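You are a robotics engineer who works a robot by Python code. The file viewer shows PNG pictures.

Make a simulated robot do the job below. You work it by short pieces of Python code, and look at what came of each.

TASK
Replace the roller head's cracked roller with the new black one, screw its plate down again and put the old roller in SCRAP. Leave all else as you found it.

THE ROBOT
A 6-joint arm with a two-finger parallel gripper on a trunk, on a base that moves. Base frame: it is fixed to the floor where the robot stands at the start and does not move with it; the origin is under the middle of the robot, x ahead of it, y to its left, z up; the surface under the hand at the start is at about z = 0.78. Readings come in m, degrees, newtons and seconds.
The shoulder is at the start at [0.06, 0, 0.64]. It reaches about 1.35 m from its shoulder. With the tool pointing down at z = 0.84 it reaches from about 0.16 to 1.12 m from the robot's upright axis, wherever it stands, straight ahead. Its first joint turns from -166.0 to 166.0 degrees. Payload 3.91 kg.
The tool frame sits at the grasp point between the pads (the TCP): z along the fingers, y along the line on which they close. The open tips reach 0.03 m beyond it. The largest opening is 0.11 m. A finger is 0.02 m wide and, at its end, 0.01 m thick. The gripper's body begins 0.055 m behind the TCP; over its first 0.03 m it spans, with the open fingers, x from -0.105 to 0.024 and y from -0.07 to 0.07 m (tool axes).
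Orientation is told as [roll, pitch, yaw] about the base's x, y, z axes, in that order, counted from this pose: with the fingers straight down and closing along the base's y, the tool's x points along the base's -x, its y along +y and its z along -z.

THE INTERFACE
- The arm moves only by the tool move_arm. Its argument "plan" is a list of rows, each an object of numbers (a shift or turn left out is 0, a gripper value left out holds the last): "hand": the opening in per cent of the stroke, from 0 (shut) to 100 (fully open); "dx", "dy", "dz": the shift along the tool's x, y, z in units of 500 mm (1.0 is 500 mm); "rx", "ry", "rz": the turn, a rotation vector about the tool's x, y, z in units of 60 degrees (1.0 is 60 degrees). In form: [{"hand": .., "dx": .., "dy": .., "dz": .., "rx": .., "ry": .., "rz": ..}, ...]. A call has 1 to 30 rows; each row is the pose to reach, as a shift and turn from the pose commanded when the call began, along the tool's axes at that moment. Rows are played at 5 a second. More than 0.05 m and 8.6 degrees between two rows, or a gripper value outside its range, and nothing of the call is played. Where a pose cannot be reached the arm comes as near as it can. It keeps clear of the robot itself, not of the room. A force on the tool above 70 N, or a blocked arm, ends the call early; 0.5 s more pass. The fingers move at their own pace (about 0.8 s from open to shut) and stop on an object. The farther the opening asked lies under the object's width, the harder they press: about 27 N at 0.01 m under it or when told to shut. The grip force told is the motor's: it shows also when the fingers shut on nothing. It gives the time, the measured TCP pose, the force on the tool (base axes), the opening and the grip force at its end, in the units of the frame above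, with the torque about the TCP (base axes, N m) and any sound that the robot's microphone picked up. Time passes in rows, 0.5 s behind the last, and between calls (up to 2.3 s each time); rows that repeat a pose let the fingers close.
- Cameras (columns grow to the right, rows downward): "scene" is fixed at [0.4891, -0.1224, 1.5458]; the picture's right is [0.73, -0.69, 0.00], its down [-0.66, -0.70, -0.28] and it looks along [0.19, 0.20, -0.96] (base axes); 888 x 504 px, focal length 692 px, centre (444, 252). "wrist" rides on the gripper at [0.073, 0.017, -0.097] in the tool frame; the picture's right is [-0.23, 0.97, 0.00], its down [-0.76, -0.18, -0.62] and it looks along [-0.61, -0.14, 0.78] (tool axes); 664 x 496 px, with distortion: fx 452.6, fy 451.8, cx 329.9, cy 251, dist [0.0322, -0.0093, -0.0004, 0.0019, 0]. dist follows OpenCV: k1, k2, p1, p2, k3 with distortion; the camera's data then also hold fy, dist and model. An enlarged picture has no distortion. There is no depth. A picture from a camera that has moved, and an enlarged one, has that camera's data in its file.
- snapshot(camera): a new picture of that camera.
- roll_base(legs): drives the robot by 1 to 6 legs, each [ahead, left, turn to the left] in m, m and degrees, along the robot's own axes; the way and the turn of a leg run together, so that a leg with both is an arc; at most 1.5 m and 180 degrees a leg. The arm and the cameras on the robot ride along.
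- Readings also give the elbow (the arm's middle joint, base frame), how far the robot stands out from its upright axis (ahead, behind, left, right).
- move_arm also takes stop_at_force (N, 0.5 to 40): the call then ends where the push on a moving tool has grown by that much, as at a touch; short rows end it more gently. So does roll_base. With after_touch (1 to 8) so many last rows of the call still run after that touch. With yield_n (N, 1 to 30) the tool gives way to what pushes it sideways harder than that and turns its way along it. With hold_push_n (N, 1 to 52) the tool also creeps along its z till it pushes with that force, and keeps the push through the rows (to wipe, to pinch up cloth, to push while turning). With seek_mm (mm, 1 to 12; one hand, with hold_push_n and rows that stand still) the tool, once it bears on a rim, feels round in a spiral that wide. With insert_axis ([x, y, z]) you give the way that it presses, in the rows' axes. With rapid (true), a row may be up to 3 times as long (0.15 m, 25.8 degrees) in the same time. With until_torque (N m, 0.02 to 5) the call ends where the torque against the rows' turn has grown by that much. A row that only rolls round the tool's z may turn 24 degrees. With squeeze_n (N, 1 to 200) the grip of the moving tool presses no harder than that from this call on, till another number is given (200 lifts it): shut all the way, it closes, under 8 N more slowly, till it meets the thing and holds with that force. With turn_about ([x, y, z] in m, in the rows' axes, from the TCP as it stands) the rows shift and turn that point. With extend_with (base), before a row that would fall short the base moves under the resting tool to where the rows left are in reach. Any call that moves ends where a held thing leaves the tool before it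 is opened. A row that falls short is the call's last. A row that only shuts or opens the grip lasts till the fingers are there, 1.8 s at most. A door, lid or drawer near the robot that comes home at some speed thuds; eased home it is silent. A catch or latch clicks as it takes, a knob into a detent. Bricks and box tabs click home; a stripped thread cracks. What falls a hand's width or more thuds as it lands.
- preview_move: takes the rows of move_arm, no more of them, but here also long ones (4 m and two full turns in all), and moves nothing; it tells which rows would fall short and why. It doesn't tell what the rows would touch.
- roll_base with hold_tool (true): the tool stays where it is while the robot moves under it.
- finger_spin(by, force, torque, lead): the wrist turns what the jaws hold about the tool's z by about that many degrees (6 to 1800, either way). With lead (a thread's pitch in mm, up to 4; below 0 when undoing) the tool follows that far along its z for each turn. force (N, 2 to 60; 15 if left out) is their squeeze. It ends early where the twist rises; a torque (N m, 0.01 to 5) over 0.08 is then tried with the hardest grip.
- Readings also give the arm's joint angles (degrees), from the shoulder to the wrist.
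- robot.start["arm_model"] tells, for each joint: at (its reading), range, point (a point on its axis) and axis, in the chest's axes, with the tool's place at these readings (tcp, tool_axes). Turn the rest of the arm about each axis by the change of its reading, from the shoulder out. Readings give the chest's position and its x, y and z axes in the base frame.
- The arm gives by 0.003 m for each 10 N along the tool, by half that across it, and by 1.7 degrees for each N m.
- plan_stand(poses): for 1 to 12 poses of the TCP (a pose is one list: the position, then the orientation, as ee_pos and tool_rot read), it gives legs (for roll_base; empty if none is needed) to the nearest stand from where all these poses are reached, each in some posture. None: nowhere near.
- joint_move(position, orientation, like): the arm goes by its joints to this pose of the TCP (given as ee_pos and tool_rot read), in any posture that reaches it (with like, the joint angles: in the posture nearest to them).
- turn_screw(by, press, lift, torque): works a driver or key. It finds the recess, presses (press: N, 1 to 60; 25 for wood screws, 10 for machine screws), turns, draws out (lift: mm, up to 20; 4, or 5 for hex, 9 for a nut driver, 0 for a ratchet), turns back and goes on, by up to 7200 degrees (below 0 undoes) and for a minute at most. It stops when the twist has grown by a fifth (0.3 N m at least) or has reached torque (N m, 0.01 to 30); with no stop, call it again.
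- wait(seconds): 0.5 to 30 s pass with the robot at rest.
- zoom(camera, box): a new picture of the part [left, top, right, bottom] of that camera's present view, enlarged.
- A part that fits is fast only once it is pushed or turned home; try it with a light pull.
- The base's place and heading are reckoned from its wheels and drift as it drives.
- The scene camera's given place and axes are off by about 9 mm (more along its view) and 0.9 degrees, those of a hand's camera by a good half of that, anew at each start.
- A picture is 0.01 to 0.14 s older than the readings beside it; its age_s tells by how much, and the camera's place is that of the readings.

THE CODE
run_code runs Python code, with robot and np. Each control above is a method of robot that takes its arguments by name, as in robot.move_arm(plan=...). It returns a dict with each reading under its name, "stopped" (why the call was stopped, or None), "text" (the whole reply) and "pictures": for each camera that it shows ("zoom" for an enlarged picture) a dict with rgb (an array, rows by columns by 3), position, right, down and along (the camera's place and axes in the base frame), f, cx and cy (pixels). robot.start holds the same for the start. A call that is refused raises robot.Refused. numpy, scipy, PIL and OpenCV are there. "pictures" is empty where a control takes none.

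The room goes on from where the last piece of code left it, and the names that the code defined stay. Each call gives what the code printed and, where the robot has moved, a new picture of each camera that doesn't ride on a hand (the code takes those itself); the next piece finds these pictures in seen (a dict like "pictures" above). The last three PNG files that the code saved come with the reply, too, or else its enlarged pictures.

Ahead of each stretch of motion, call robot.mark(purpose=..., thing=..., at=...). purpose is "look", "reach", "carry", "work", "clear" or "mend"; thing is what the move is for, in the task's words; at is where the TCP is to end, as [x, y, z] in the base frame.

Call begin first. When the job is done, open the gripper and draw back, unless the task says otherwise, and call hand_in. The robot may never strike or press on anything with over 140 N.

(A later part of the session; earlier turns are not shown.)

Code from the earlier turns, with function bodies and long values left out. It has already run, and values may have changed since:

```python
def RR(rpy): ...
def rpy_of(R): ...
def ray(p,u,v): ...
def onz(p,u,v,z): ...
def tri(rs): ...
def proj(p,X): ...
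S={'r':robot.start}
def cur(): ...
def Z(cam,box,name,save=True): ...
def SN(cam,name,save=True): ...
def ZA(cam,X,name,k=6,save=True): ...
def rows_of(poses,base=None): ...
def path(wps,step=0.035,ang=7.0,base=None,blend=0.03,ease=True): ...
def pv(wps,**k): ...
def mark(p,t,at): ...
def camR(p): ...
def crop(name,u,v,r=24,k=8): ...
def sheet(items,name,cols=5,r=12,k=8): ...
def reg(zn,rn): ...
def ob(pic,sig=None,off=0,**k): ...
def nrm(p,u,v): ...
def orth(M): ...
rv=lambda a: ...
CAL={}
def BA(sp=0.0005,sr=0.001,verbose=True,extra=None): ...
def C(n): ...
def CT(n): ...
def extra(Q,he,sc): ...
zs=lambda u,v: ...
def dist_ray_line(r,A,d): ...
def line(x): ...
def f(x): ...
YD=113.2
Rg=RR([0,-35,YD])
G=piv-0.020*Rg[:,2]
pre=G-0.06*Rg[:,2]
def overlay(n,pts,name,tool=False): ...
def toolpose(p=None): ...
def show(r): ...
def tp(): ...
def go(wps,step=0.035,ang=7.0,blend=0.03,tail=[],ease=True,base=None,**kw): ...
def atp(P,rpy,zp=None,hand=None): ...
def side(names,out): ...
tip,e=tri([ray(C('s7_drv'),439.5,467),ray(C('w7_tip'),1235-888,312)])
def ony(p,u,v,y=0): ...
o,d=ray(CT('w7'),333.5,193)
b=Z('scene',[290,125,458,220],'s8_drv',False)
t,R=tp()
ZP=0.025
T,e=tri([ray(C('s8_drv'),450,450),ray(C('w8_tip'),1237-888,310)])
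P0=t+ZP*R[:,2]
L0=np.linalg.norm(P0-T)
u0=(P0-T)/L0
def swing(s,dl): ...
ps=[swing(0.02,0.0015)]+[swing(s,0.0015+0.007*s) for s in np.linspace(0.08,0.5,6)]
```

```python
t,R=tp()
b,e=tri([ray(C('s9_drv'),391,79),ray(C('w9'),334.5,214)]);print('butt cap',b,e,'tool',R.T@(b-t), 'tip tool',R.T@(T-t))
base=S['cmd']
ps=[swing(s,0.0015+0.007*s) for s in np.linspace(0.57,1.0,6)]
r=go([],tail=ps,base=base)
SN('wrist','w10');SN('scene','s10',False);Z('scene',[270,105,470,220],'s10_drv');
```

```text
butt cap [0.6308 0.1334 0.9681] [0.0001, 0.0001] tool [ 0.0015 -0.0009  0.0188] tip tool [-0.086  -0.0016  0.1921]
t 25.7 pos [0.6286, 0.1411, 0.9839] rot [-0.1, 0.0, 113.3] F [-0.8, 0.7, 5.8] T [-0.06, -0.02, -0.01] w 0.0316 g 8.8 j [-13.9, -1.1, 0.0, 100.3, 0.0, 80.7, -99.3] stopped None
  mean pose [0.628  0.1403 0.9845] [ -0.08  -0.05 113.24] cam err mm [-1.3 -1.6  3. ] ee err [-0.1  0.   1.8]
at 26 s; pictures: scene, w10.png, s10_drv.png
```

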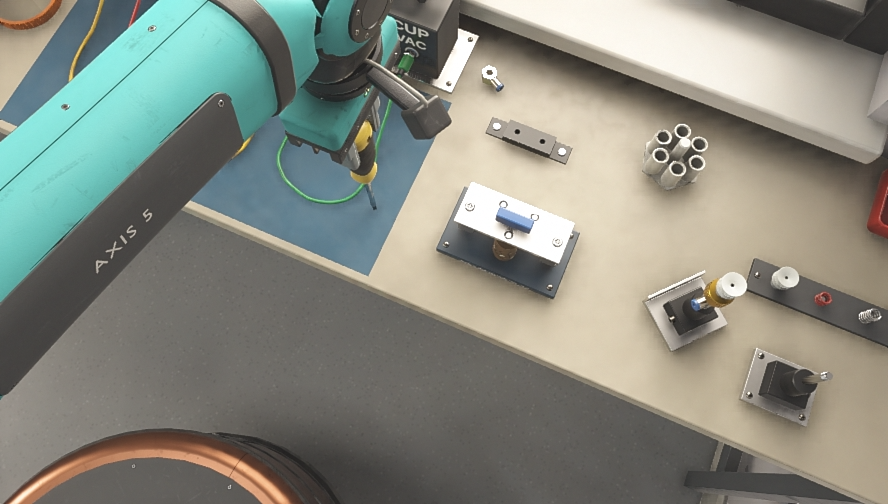

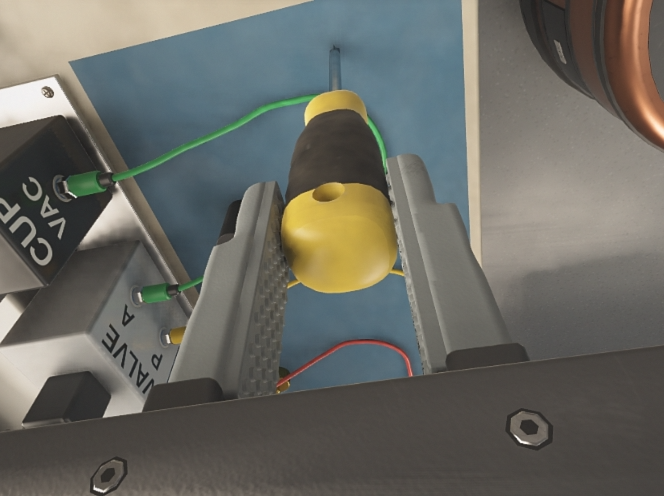

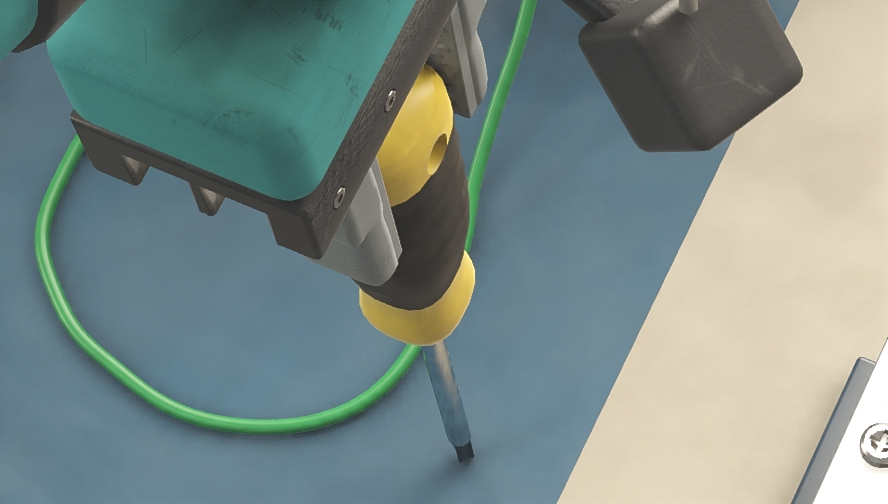

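```python
t,R=tp()
Z('wrist',[280,20,391,103],'w10_tip');Z('wrist',[225,130,445,295],'w10_h')
h,e=tri([ray(C('s10_drv'),437,154),ray(C('w10'),328.5,192)]);print('hole',R.T@(h-t),e)
print('tip px of axis',[proj(CT('w10_tip'),[0,0,z]) for z in (0.12,0.195,0.204)])
overlay('w10_h',[[0,0,0.003],[0,0,0.015],[0.0145,0,0.0165],[0,0.016,0.016],[0,-0.016,0.016],[-0.0145,0,0.0165]],'ov',True)
```

```text
hole [0.013  0.0009 0.0113] [0.0001, 0.0001]
tip px of axis [array([328.5284, 444.5163]), array([322.4282, 181.085 ]), array([321.8701, 156.9835])]
at 26 s; pictures: w10_tip.png, w10_h.png, ov.png
```

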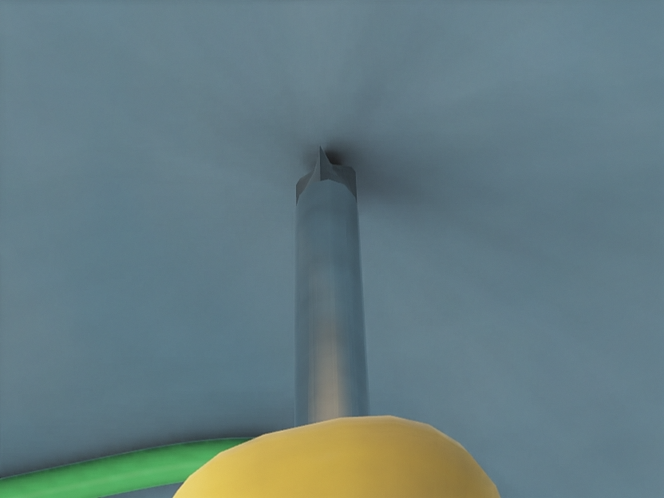

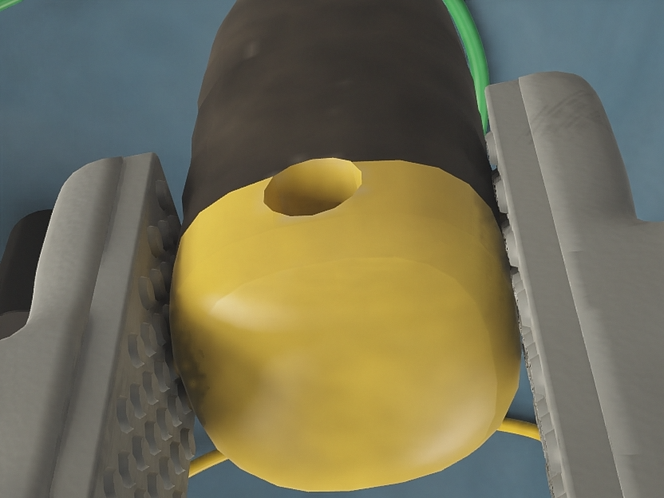

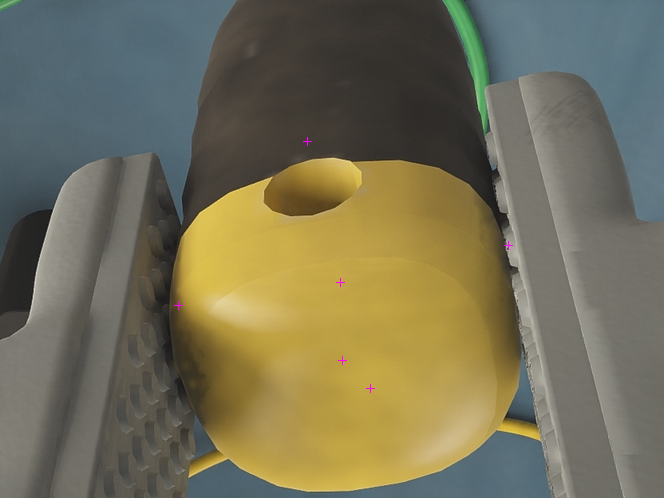

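```python
base=S['cmd']
r=go([(base[0]+[0,0,-0.025],base[1])],step=0.004,base=base,stop_at_force=25)
SN('wrist','w11');SN('scene','s11',False);Z('wrist',[280,25,391,108],'w11_tip');
```

```text
t 27.5 pos [0.6277, 0.1393, 0.9656] rot [-0.1, -0.2, 113.3] F [-0.2, 0.1, 19.0] T [0.03, 0.06, -0.02] w 0.0317 g 9.3 j [-13.8, -0.9, 0.0, 102.1, 0.2, 78.6, -99.5] stopped None
  mean pose [0.6276 0.1399 0.9657] [ -0.12  -0.18 113.28] cam err mm [-1.3 -0.5  8.7] ee err [-1.  -1.8  8.5]
at 28 s; pictures: scene, w11.png, w11_tip.png
```

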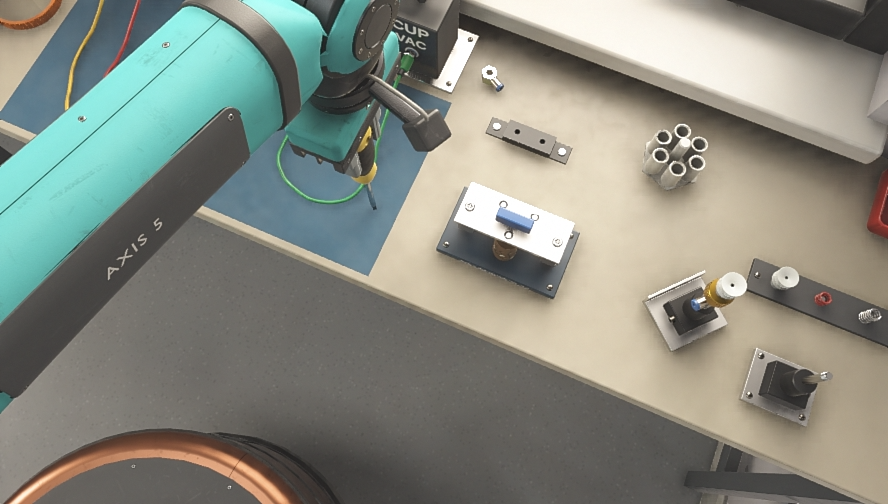

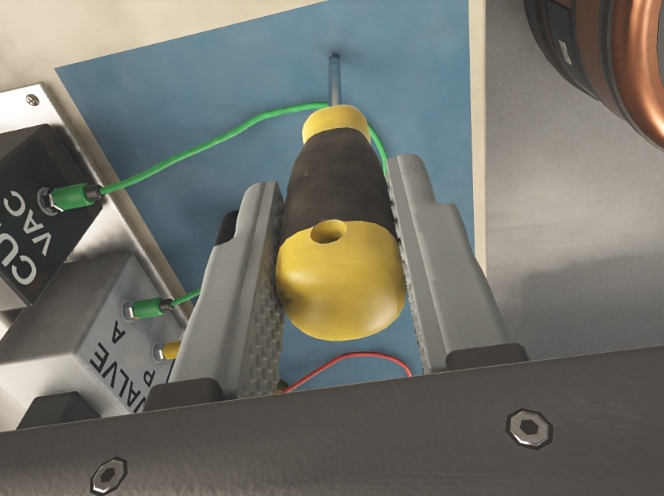

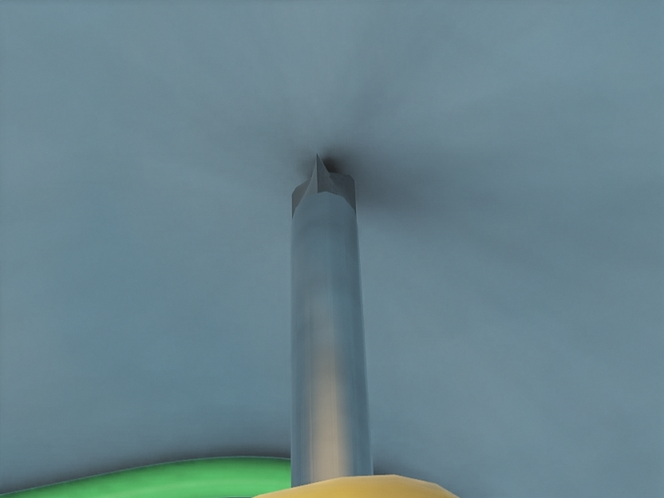

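```python
LT=0.186
sL=CAL['P']['screwL'].copy(); sR=CAL['P']['screwR'].copy()
base=S['cmd']; Rs=RR([0,0,23])
tg=sL+[0,0,LT+0.010]
mark('carry','screwdriver to the left screw',tg)
r=go([(base[0]+[0,0,0.03],base[1],0),([0.645,0.115,1.065],RR([0,0,75])),(tg+[0,0,0.02],Rs),(tg,Rs)],base=base,squeeze_n=200)
SN('wrist','w12');SN('scene','s12',False);ZA('wrist',sL+[0,0,.005],'w12_tip',save=False);ZA('scene',sL,'s12_tip',save=False);side(['s12_tip','w12_tip'],'sd')
```

```text
t 31.3 pos [0.6914, 0.0505, 1.0445] rot [-0.1, 0.1, 23.1] F [0.3, -0.1, -1.0] T [-0.03, -0.01, -0.01] w 0.0311 g 25.4 j [-4.6, 3.3, 0.0, 89.2, -0.2, 87.4, -18.5] stopped None
  mean pose [0.6908 0.05   1.0443] [-0.17  0.12 23.08] cam err mm [-1.9 -1.1  1. ] ee err [-0.7 -0.1  1.3]
at 31 s; pictures: scene, w12.png, sd.png
```

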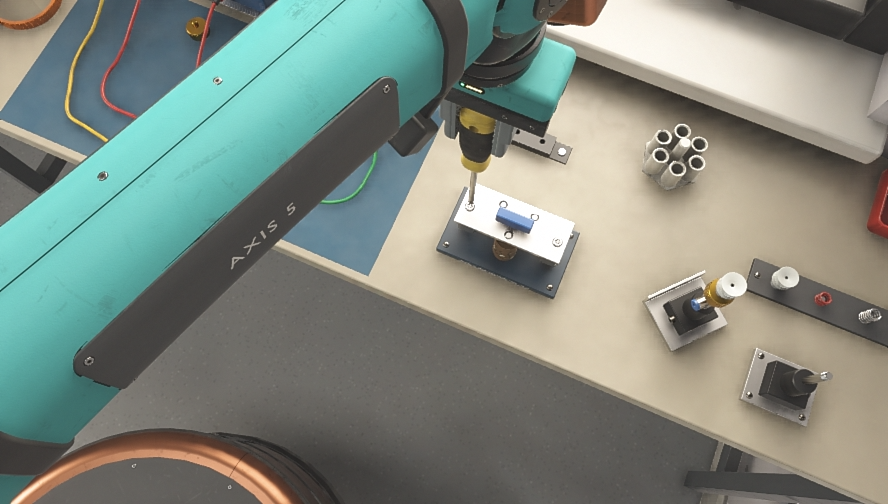

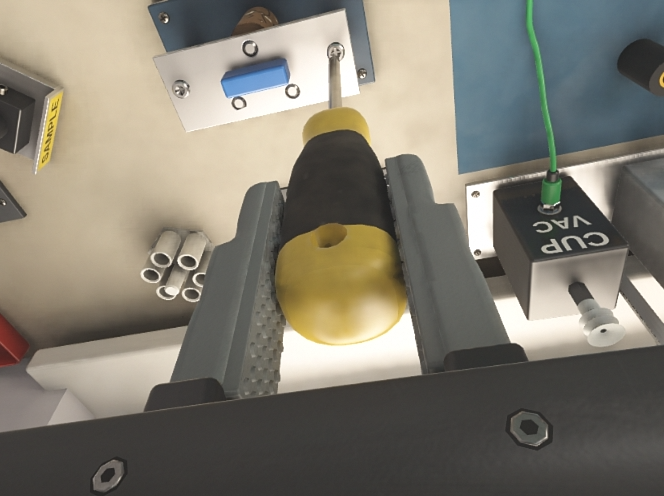

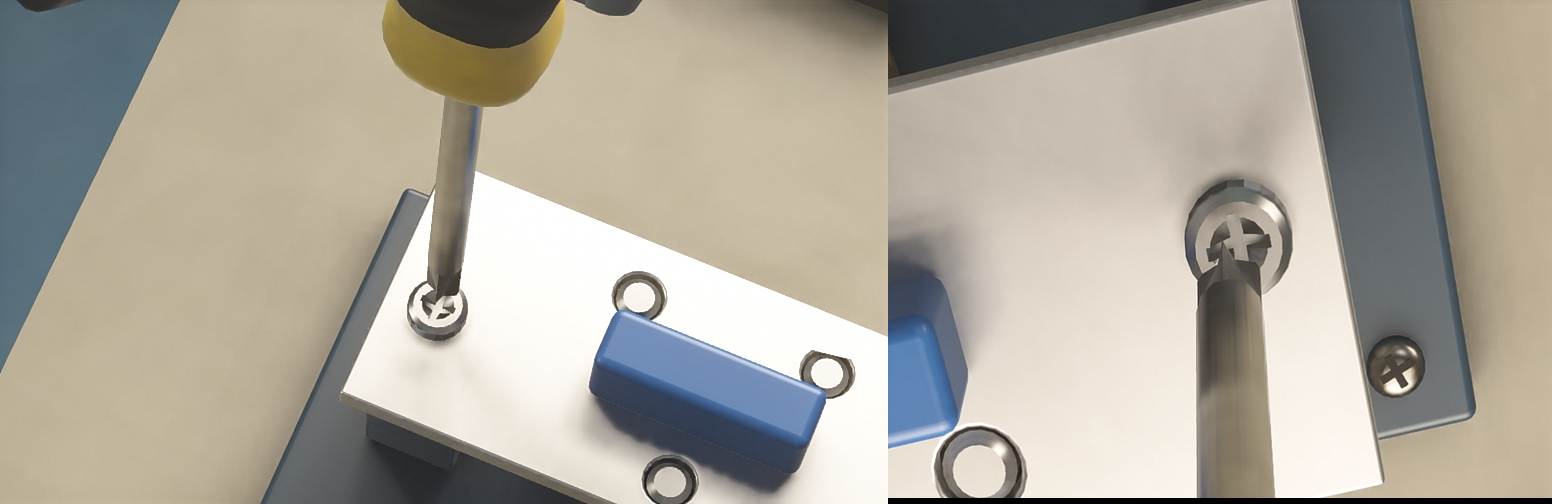

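```python
t,R=tp()
def rel(sn,wn,stip,sscr,wtip,wscr,zs_):
    for dz in (0.008,0.011,0.014,0.017):
        print(dz,'scene',((onz(C(sn),*stip,zs_+dz)-onz(C(sn),*sscr,zs_))*1000).round(1),'wrist',((onz(C(wn),*wtip,zs_+dz)-onz(C(wn),*wscr,zs_))*1000).round(1))
    print('screw by wrist',onz(C(wn),*wscr,zs_))
rel('s12_tip','w12_tip',(443,291),(437,308),(340.5,271),(351,243),sL[2])
print('tip tool',onz(CT('w12_tip'),340.5,271,0.180),onz(CT('w11_tip'),323,183,0.182))
Z('wrist',[140,0,400,195],'w12_head');
```

```text
0.008 scene [ 0.7 -0.4  8. ] wrist [ 0.7 -1.   8. ]
0.011 scene [-0.2 -1.1 11. ] wrist [-0.1 -1.1 11. ]
0.014 scene [-1.1 -1.8 14. ] wrist [-0.9 -1.3 14. ]
0.017 scene [-2.  -2.6 17. ] wrist [-1.7 -1.4 17. ]
screw by wrist [0.6917 0.0499 0.8472]
tip tool [ 0.0001 -0.0001  0.18  ] [0.0005 0.0001 0.182 ]
at 31 s; pictures: w12_head.png
```

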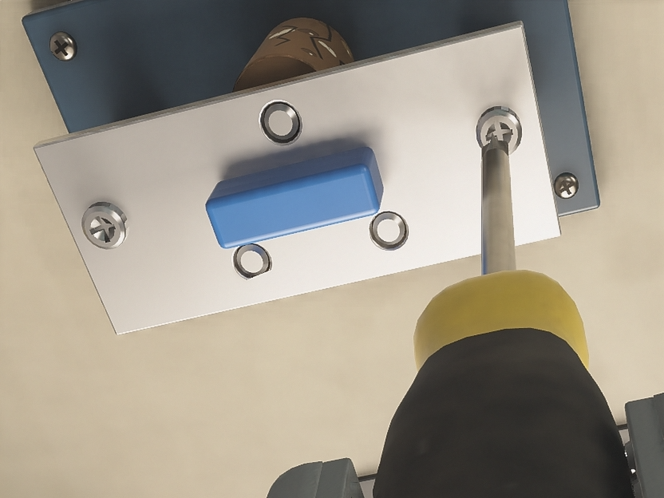

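```python
ob('w12_head',screwR=(102.5,228.5),pinF=(280.5,122),pinBL=(389.5,230),pinBR=(252,260),plBL=(561,237),plBR=(117,334),plFR=(33,148),plFL=(522,25),bFR=(62,46),bBL=(566,186))
ob('w12_tip',screwL=(351,243))
BA(sp=0.0007,extra=extra,verbose=False); print(CAL['P']['screwL'],CAL['P']['screwR'])
base=S['cmd']; tgL=base[0]+[0.0008,0.0013,-0.006]
mark('work','left screw',tgL)
r=go([],tail=[(tgL,Rs)]*2,base=base)
r=robot.turn_screw(by=-720,press=12,lift=4); show(r); print(r['text'])
SN('wrist','w13');SN('scene','s13',False);ZA('wrist',sL+[0,0,.005],'w13_tip',save=False);ZA('scene',sL,'s13_tip',save=False);side(['s13_tip','w13_tip'],'sd')
```

```text
chi2 78.95487323162264 dof 135
he [-0.0031 -0.0026  0.0055  0.0037  0.0061 -0.0086] [0.0003 0.0005 0.0005 0.001  0.0011 0.0014]
sc [-0.0015 -0.0025  0.0052  0.0091  0.0038 -0.0047] [0.0022 0.0017 0.0019 0.0021 0.0027 0.0016]
[0.6921 0.0504 0.8471] [ 0.7321 -0.0415  0.8471]
t 31.9 pos [0.6911, 0.0506, 1.0375] rot [-0.1, 0.2, 23.1] F [-0.4, 0.3, -0.7] T [-0.01, 0.01, 0.02] w 0.0311 g 25.3 j [-4.6, 3.4, 0.0, 89.7, -0.2, 86.8, -18.5] stopped None
  mean pose [0.6914 0.0499 1.0375] [-0.16  0.15 23.1 ] cam err mm [-1.2 -2.8  0.3] ee err [-1.8 -1.3  0.3]
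t 88.7 pos [0.6916, 0.051, 1.0392] rot [0.2, 0.2, 138.4] F [-0.3, 0.9, -0.2] T [0.03, 0.01, -0.03] w 0.031 g 25.2 j [-4.8, 3.3, 0.0, 89.7, -0.4, 86.8, -133.5] stopped None
   {'turned': -483.0}
clock: 88.7
ee_pos: [0.6916, 0.051, 1.0392]
tool_rot: [0.2, 0.2, 138.4]
wrist_force: [-0.3, 0.9, -0.2]
wrist_torque: [0.03, 0.01, -0.03]
gripper_width: 0.031
grasp_force: 25.2
joint angles: [-4.8, 3.3, 0.0, 89.7, -0.4, 86.8, -133.5]
elbow: [0.1424, 0.0068, 1.2294]
robot x, y, heading: [-0.0012, -0.0007, 0.1]
stands out: [0.757, 0.305, 0.305, 0.305]
chest position: [0.0632, 0.0004, 0.6395]
chest axes: [[1.0, 0.0, -0.0033], [0.0, 1.0, -0.0002], [0.0033, 0.0002, 1.0]]
turned: -483.0
at 89 s; pictures: scene, w13.png, sd.png
```

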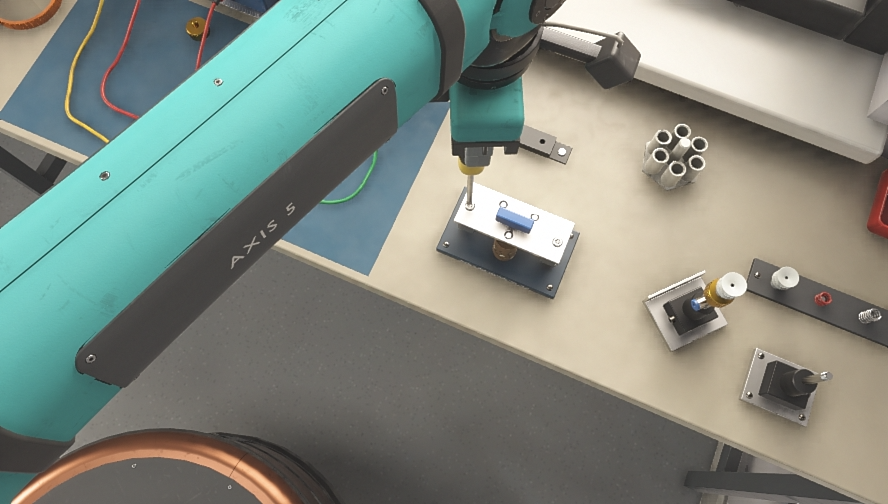

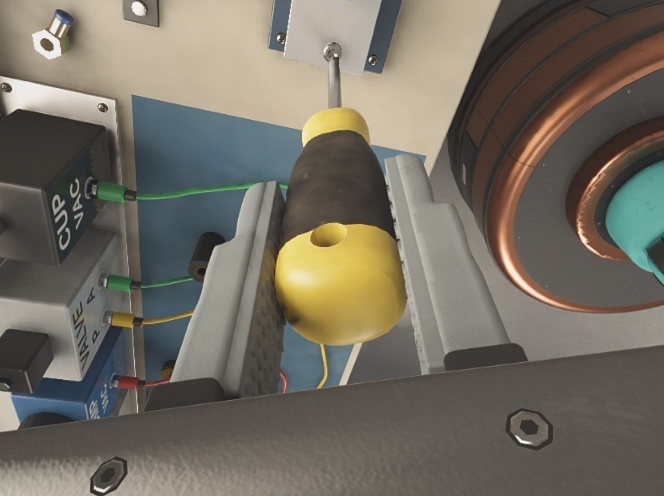

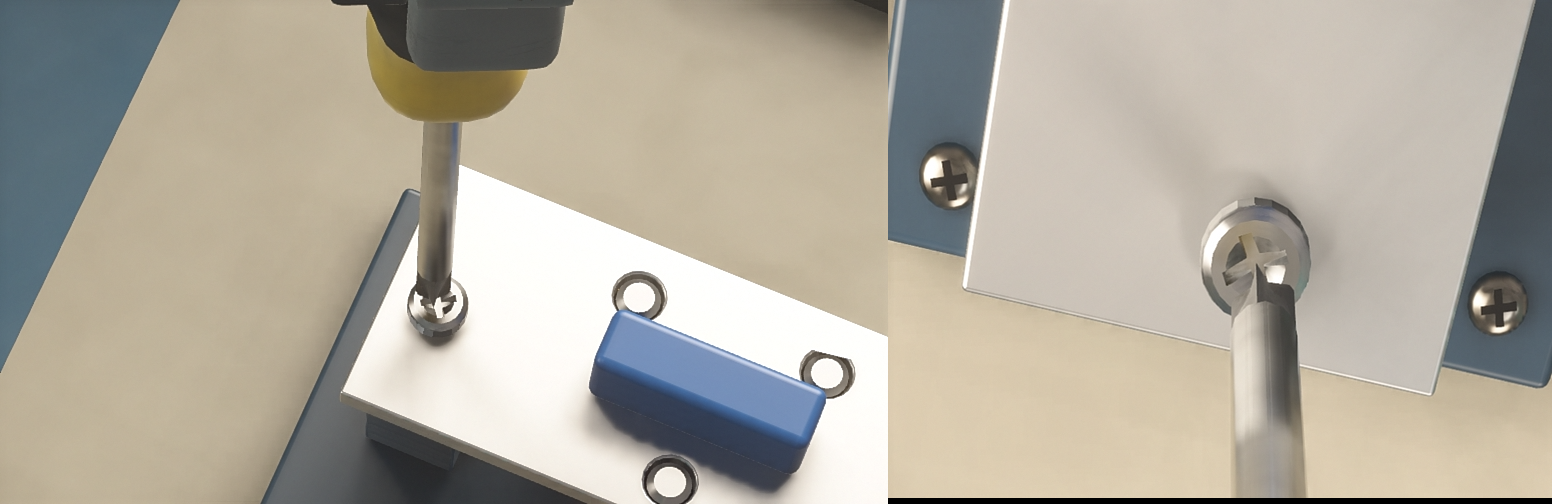

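```python
sL=CAL['P']['screwL'].copy(); sR=CAL['P']['screwR'].copy()
hh=tri([ray(C('s1_head'),470,168),ray(C('w7_head'),279,146)]);print('handle top',hh)
t,R=tp(); tg=sR+[0,0,LT+0.007]
mark('carry','screwdriver to the right screw',tg)
r=go([(t+[0,0,0.03],RR([0,0,128])),(sR+[0,0,LT+0.036],RR([0,0,33])),(tg,Rs)],ang=8.3,blend=0.015)
SN('wrist','w14');SN('scene','s14',False);ZA('wrist',sR+[0,0,.005],'w14_tip',save=False);ZA('scene',sR,'s14_tip',save=False);side(['s14_tip','w14_tip'],'sd');ZA('wrist',sL,'w14_L');
```

```text
handle top (array([0.7145, 0.0055, 0.8599]), [0.001, 0.001])
t 92.9 pos [0.7334, -0.0407, 1.041] rot [-0.2, -0.2, 23.2] F [-0.4, -0.4, -1.2] T [-0.01, 0.0, -0.06] w 0.031 g 25.1 j [3.5, 7.2, 0.0, 84.9, -0.1, 87.4, -26.7] stopped None
  mean pose [ 0.733  -0.0412  1.0406] [-0.2  -0.21 23.21] cam err mm [ 0.5 -0.1  0.1] ee err [1.3 0.8 0.9]
at 93 s; pictures: scene, w14.png, sd.png, w14_L.png
```

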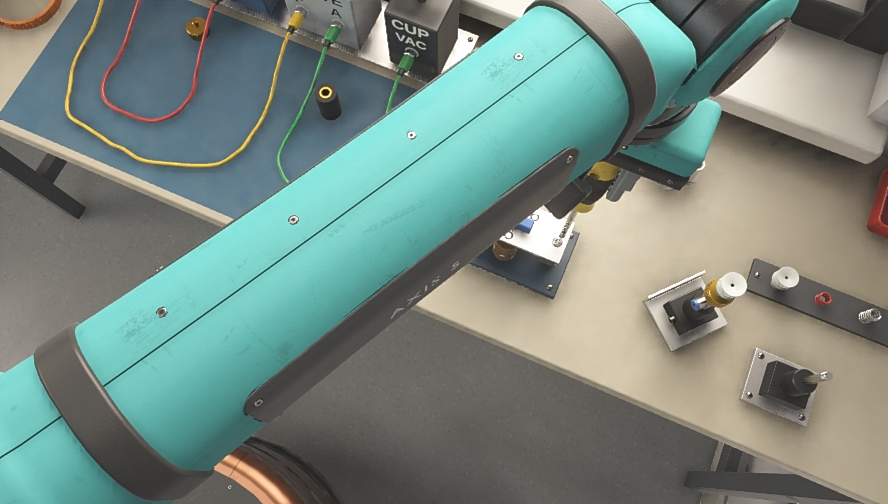

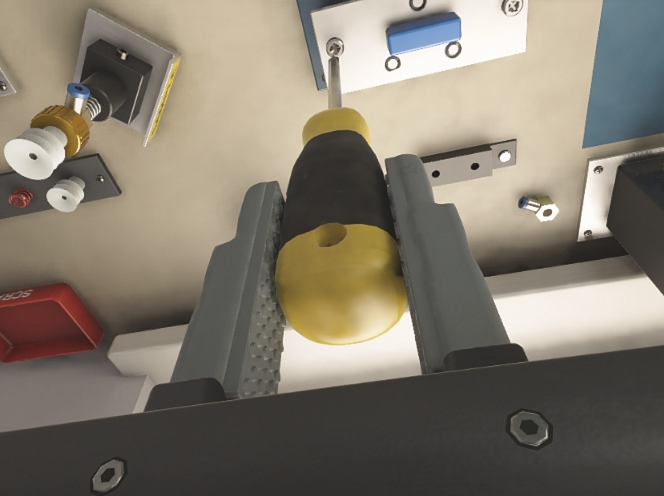

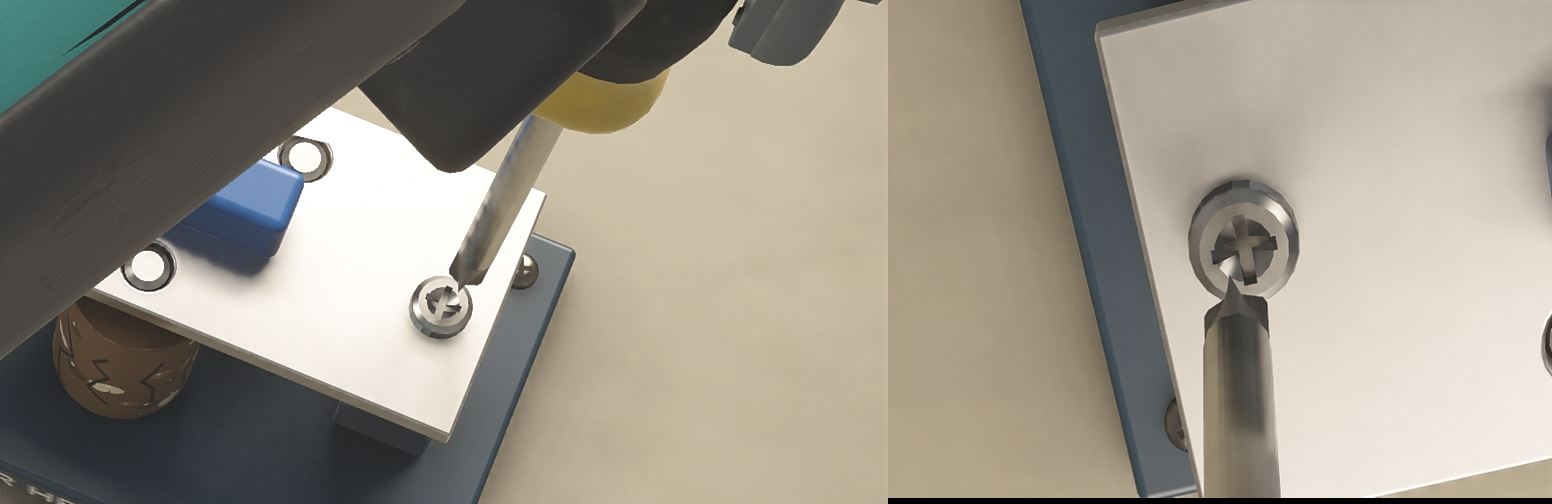

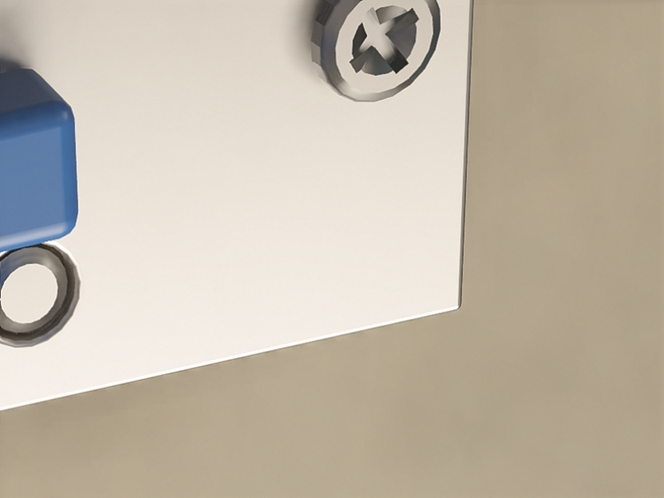

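```python
rel('s14_tip','w14_tip',(465,276),(443,303),(1236-888,308),(1244.5-888,249),sR[2])
print('tip tool',onz(CT('w14_tip'),1236-888,308,0.181))
Z('wrist',[0,260,160,380],'w14_bin');Z('wrist',[410,120,570,240],'w14_holder');
```

```text
0.008 scene [ 3.6 -0.1  8. ] wrist [ 3.4 -0.2  8. ]
0.011 scene [ 2.5 -0.4 11. ] wrist [ 2.5 -0.4 11. ]
0.014 scene [ 1.4 -0.7 14. ] wrist [ 1.7 -0.6 14. ]
0.017 scene [ 0.3 -1.1 17. ] wrist [ 0.9 -0.7 17. ]
screw by wrist [ 0.7322 -0.0416  0.8471]
tip tool [-0.0008 -0.0004  0.181 ]
at 93 s; pictures: w14_bin.png, w14_holder.png
```

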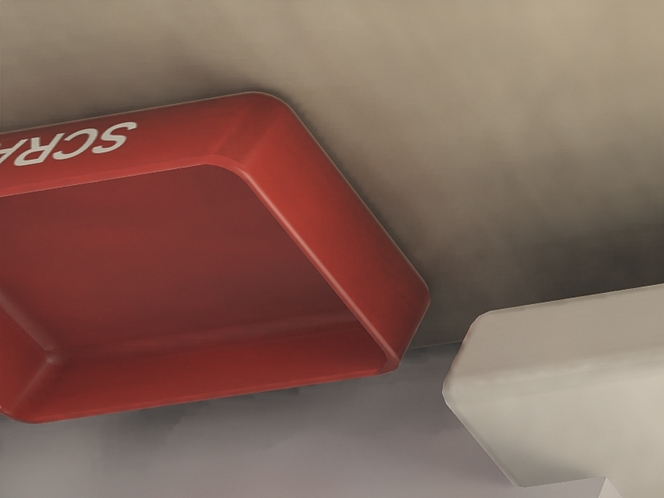

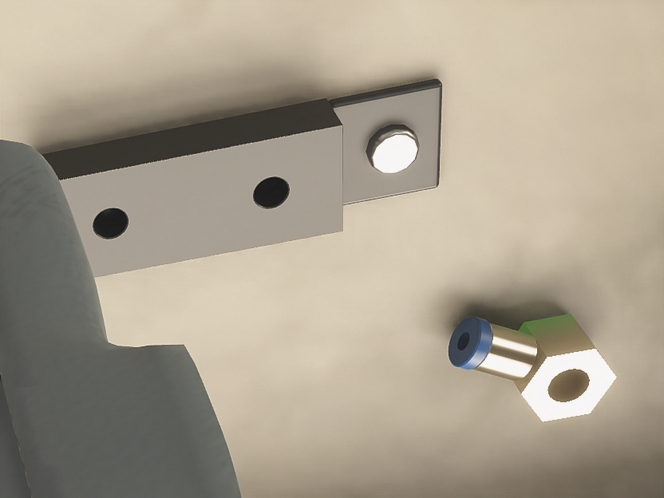

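```python
ob('w14_tip',screwR=(1244.5-888,249));ob('w14_holder',holeR=(110.5,223),holeL=(271,192.5),boltL=(393,152),fit=(568.5,384.5));ob('w14_L',plBL=(459,308),pinBL=(28.5,292.5))
base=tp(); tgR=base[0]+[-0.0024,0.0004,-0.002]
mark('work','right screw',tgR)
r=go([],tail=[(tgR,base[1])],base=base)
r=robot.turn_screw(by=-360,press=12,lift=4); show(r)
SN('wrist','w15');SN('scene','s15',False);ZA('wrist',sR+[0,0,.005],'w15_tip',save=False);ZA('scene',sR,'s15_tip',save=False);side(['s15_tip','w15_tip'],'sd')
```

```text
t 93.5 pos [0.7305, -0.0399, 1.0394] rot [-0.3, -0.2, 23.3] F [-0.1, -0.3, -0.8] T [-0.02, 0.02, 0.0] w 0.031 g 25.4 j [3.4, 6.9, 0.0, 85.4, -0.1, 87.2, -26.6] stopped None
  mean pose [ 0.7298 -0.0398  1.0383] [-0.22 -0.17 23.27] cam err mm [-1.5  1.2 -1.3] ee err [-0.1  0.9  0.8]
t 129.9 pos [0.7303, -0.0411, 1.0376] rot [0.1, 0.4, 129.1] F [1.1, 0.1, -1.3] T [-0.03, -0.03, 0.0] w 0.031 g 24.6 j [3.4, 7.0, 0.0, 85.4, -0.4, 87.2, -132.4] stopped None
   {'turned': -352.0}
at 130 s; pictures: scene, w15.png, sd.png
```

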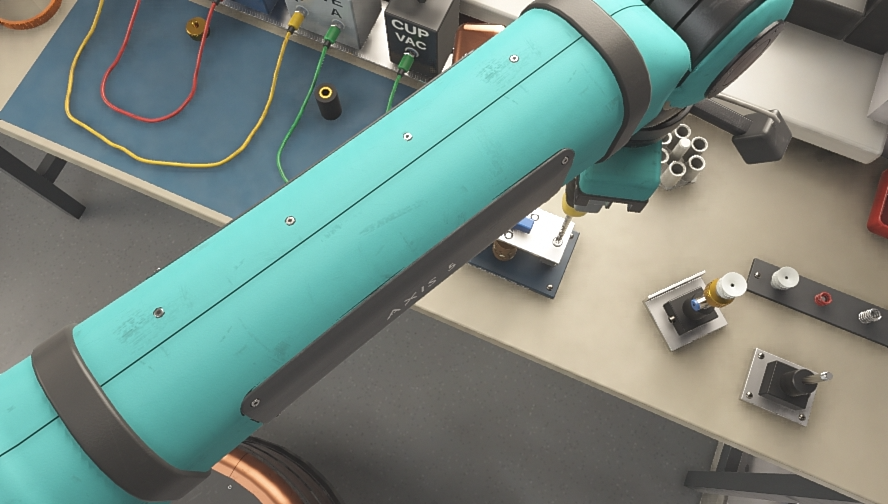

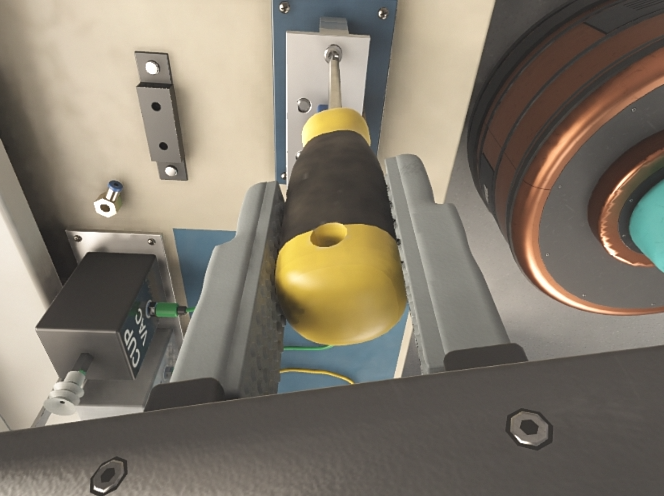

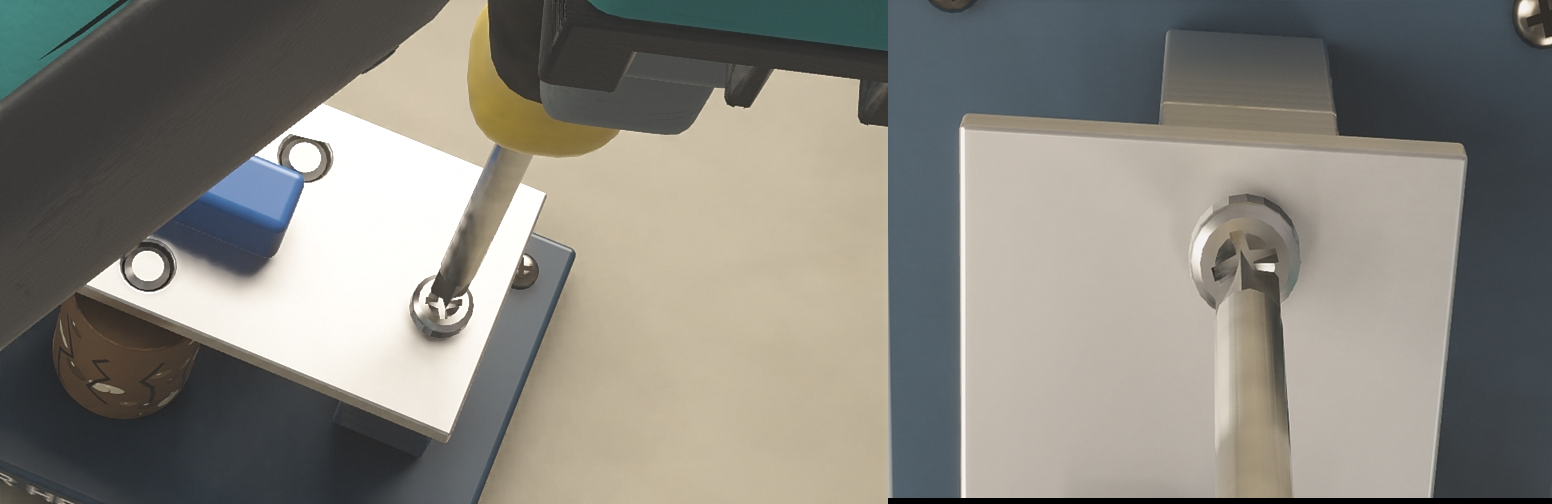

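```python
Z('wrist',[80,40,280,230],'w15_holder',False);Z('wrist',[260,0,420,120],'w15_head',False)
t,R=tp()
T0=np.array([0.5062,0.472,0.784])
def tipat(T,rpy,L=None): 
    R=RR(rpy); return (np.array(T)-(L or LT)*R[:,2],R,None)
w=[(t+[0,0,0.04],R),tipat([0.67,0.10,0.885],[0,-12,122]),tipat(T0+[0.008,-0.02,0.03],[0,-35,YD]),tipat(T0,[0,-35,YD])]
mark('carry','screwdriver',G)
r=go(w,step=0.035)
SN('wrist','w16');
```

```text
t 134.1 pos [0.5491, 0.3752, 0.9376] rot [0.0, -34.9, 113.0] F [0.2, -0.6, -0.9] T [-0.04, -0.03, -0.01] w 0.031 g 25.2 j [-26.5, 1.3, 0.0, 106.6, 36.6, 73.3, -97.9] stopped None
  mean pose [0.549  0.3749 0.9375] [  0.01 -34.91 113.04] cam err mm [0.7 0.6 0.9] ee err [0.9 1.3 1.2]
at 134 s; pictures: scene, w16.png
```

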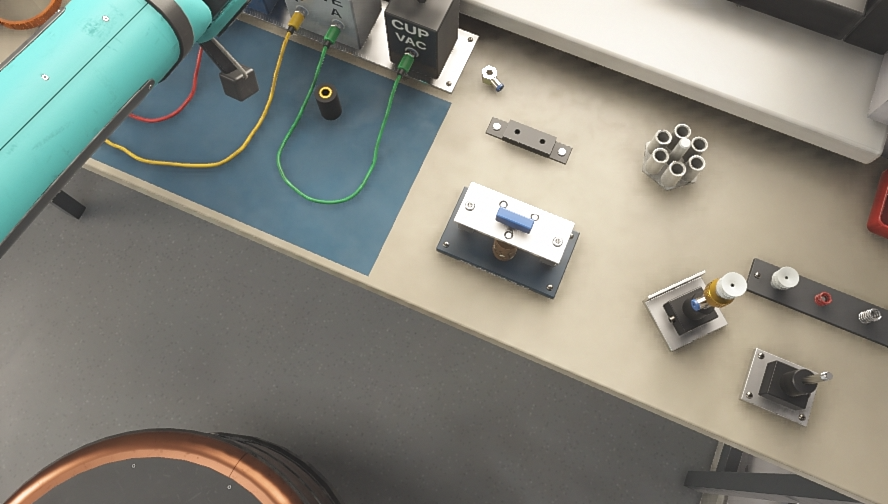

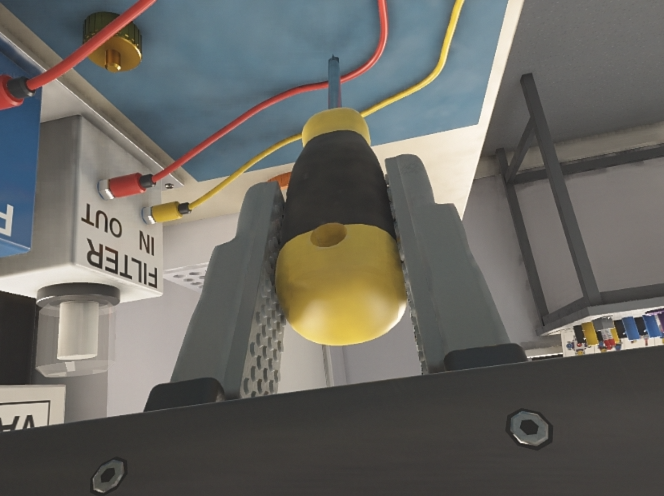

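```python
hd=np.array([np.cos(np.radians(YD)),np.sin(np.radians(YD)),0])
def arc(el,L,zp=0.014,Tt=None):
    Tt=np.array([T0[0],T0[1],0.7805]) if Tt is None else Tt; e=np.radians(el)
    return atp(Tt+L*(-hd*np.cos(e)+np.array([0,0,np.sin(e)])),[0,-35,YD],zp)
els=np.r_[55,53,np.linspace(49.5,16,11),14]
ps=[arc(e,0.173+0.002*(55-e)/41) for e in els]
r=go([],tail=ps,squeeze_n=8)
SN('wrist','w17');
```

```text
t 137.4 pos [0.5755, 0.3079, 0.8344] rot [-0.1, -35.0, 113.1] F [-0.4, -0.4, -0.5] T [0.08, 0.03, -0.03] w 0.0318 g 8.4 j [-19.6, 4.4, 0.0, 114.4, 38.0, 68.4, -110.3] stopped None
  mean pose [0.5756 0.3074 0.8338] [ -0.09 -35.   113.1 ] cam err mm [-0.5 -1.6 -1.1] ee err [-0.8 -0.6  0.1]
at 137 s; pictures: scene, w17.png
```

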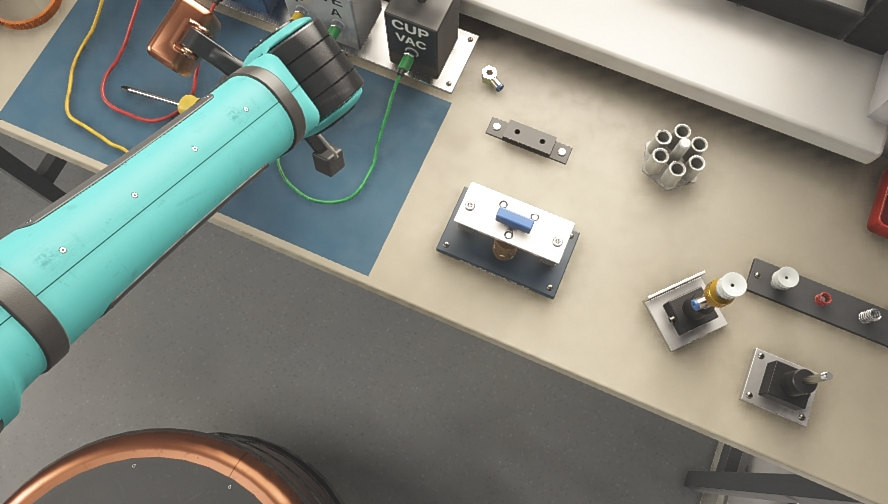

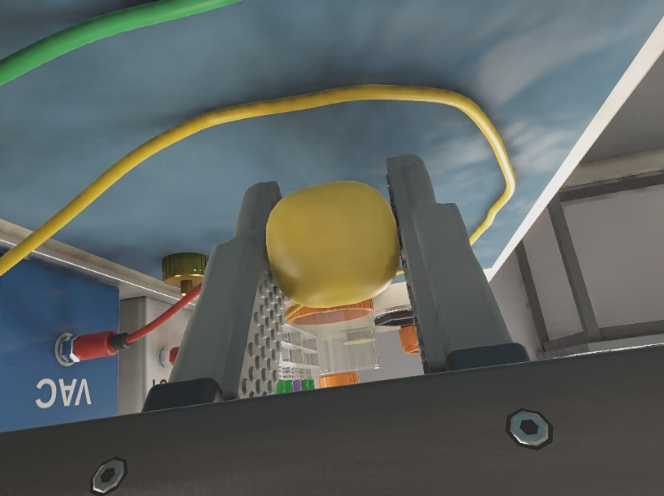

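```python
r=go([(G+[0,0,0.0005],Rg)],step=0.005,stop_at_force=4)
SN('wrist','w18')
t,R=tp()
mark('clear','screwdriver',pre)
r=go([],tail=[(t,R,32),(t,R,36),(t,R,44)],base=(t,R))
SN('wrist','w19');
```

```text
t 139.2 pos [0.5851, 0.294, 0.8139] rot [0.0, -35.2, 113.7] F [-0.6, 0.5, -1.4] T [0.07, 0.04, 0.06] w 0.0318 g 7.7 j [-18.0, 5.7, 0.0, 115.1, 38.1, 68.1, -113.1] stopped None
  mean pose [0.5849 0.2936 0.8141] [ -0.05 -35.16 113.67] cam err mm [ 1.4  0.9 -0.2] ee err [ 1.8  1.6 -0.7]
t 140.4 pos [0.5836, 0.2946, 0.8142] rot [0.2, -35.1, 113.5] F [0.0, 0.1, 0.9] T [-0.02, 0.01, -0.03] w 0.0485 g 0.0 j [-18.0, 5.7, 0.0, 115.1, 38.0, 68.2, -113.0] stopped None
   {'mean force': [-0.07, 0.13, -0.13]}
  mean pose [0.5839 0.2938 0.8142] [  0.16 -35.1  113.53] cam err mm [-0.8 -0.6  0. ] ee err [-1.3  1.   0.1]
at 140 s; pictures: scene, w18.png, w19.png
```

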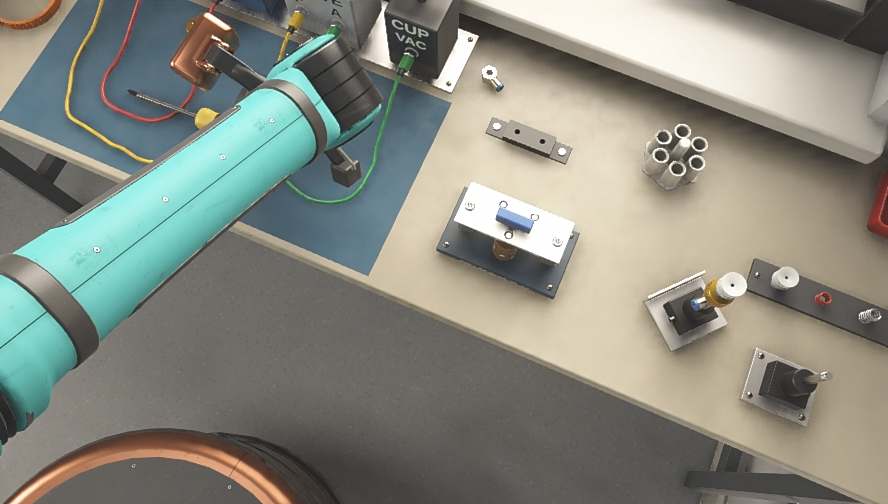

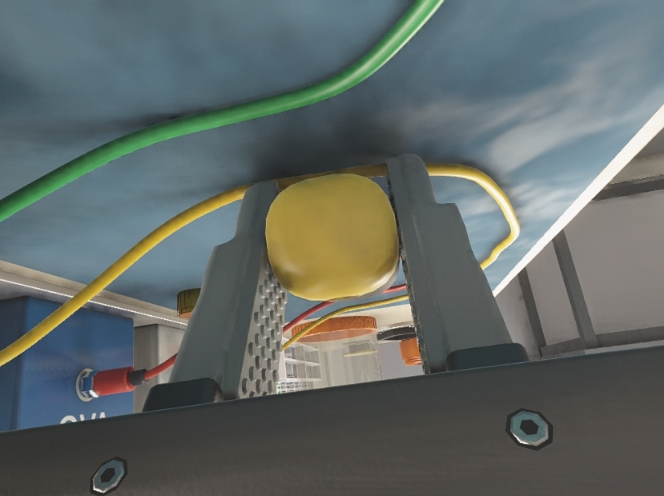

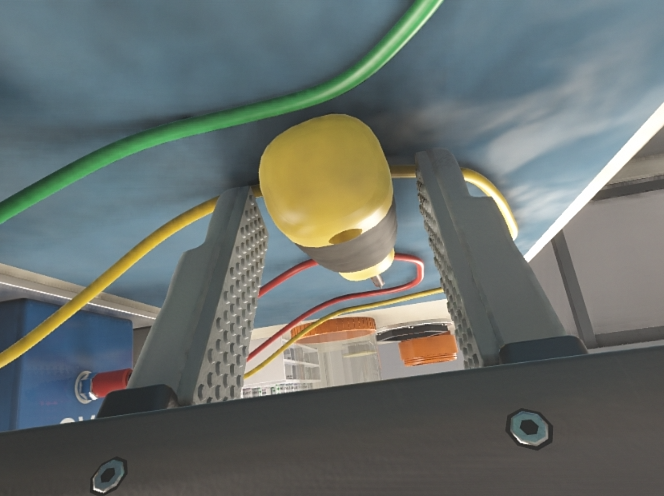

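```python
t,R=tp()
tg=np.array([sL[0],sL[1],0.8435+0.03+0.015])
mark('reach','left screw',[sL[0],sL[1],0.8745])
r=go([(t-0.035*R[:,2]+[0,0,0.025],R),([0.625,0.19,0.92],RR([0,-18,90]),20),(tg+[0,0,0.03],Rs,20),(tg,Rs)],ang=8,squeeze_n=200)
SN('wrist','w20');SN('scene','s20',False);ZA('wrist',sL,'w20_L',k=4);Z('wrist',[0,60,300,284],'w20_plate');
```

```text
t 144.1 pos [0.6922, 0.0485, 0.8902] rot [-0.1, -0.1, 23.1] F [-0.2, 0.6, 0.1] T [0.0, -0.01, 0.04] w 0.0217 g 0.1 j [-4.4, 4.8, 0.0, 103.7, -0.1, 71.1, -18.7] stopped None
  mean pose [0.692  0.0483 0.8898] [-0.17 -0.17 23.06] cam err mm [-0.3 -2.4  1. ] ee err [ 0.1 -1.9  1.7]
at 144 s; pictures: scene, w20.png, w20_L.png, w20_plate.png
```

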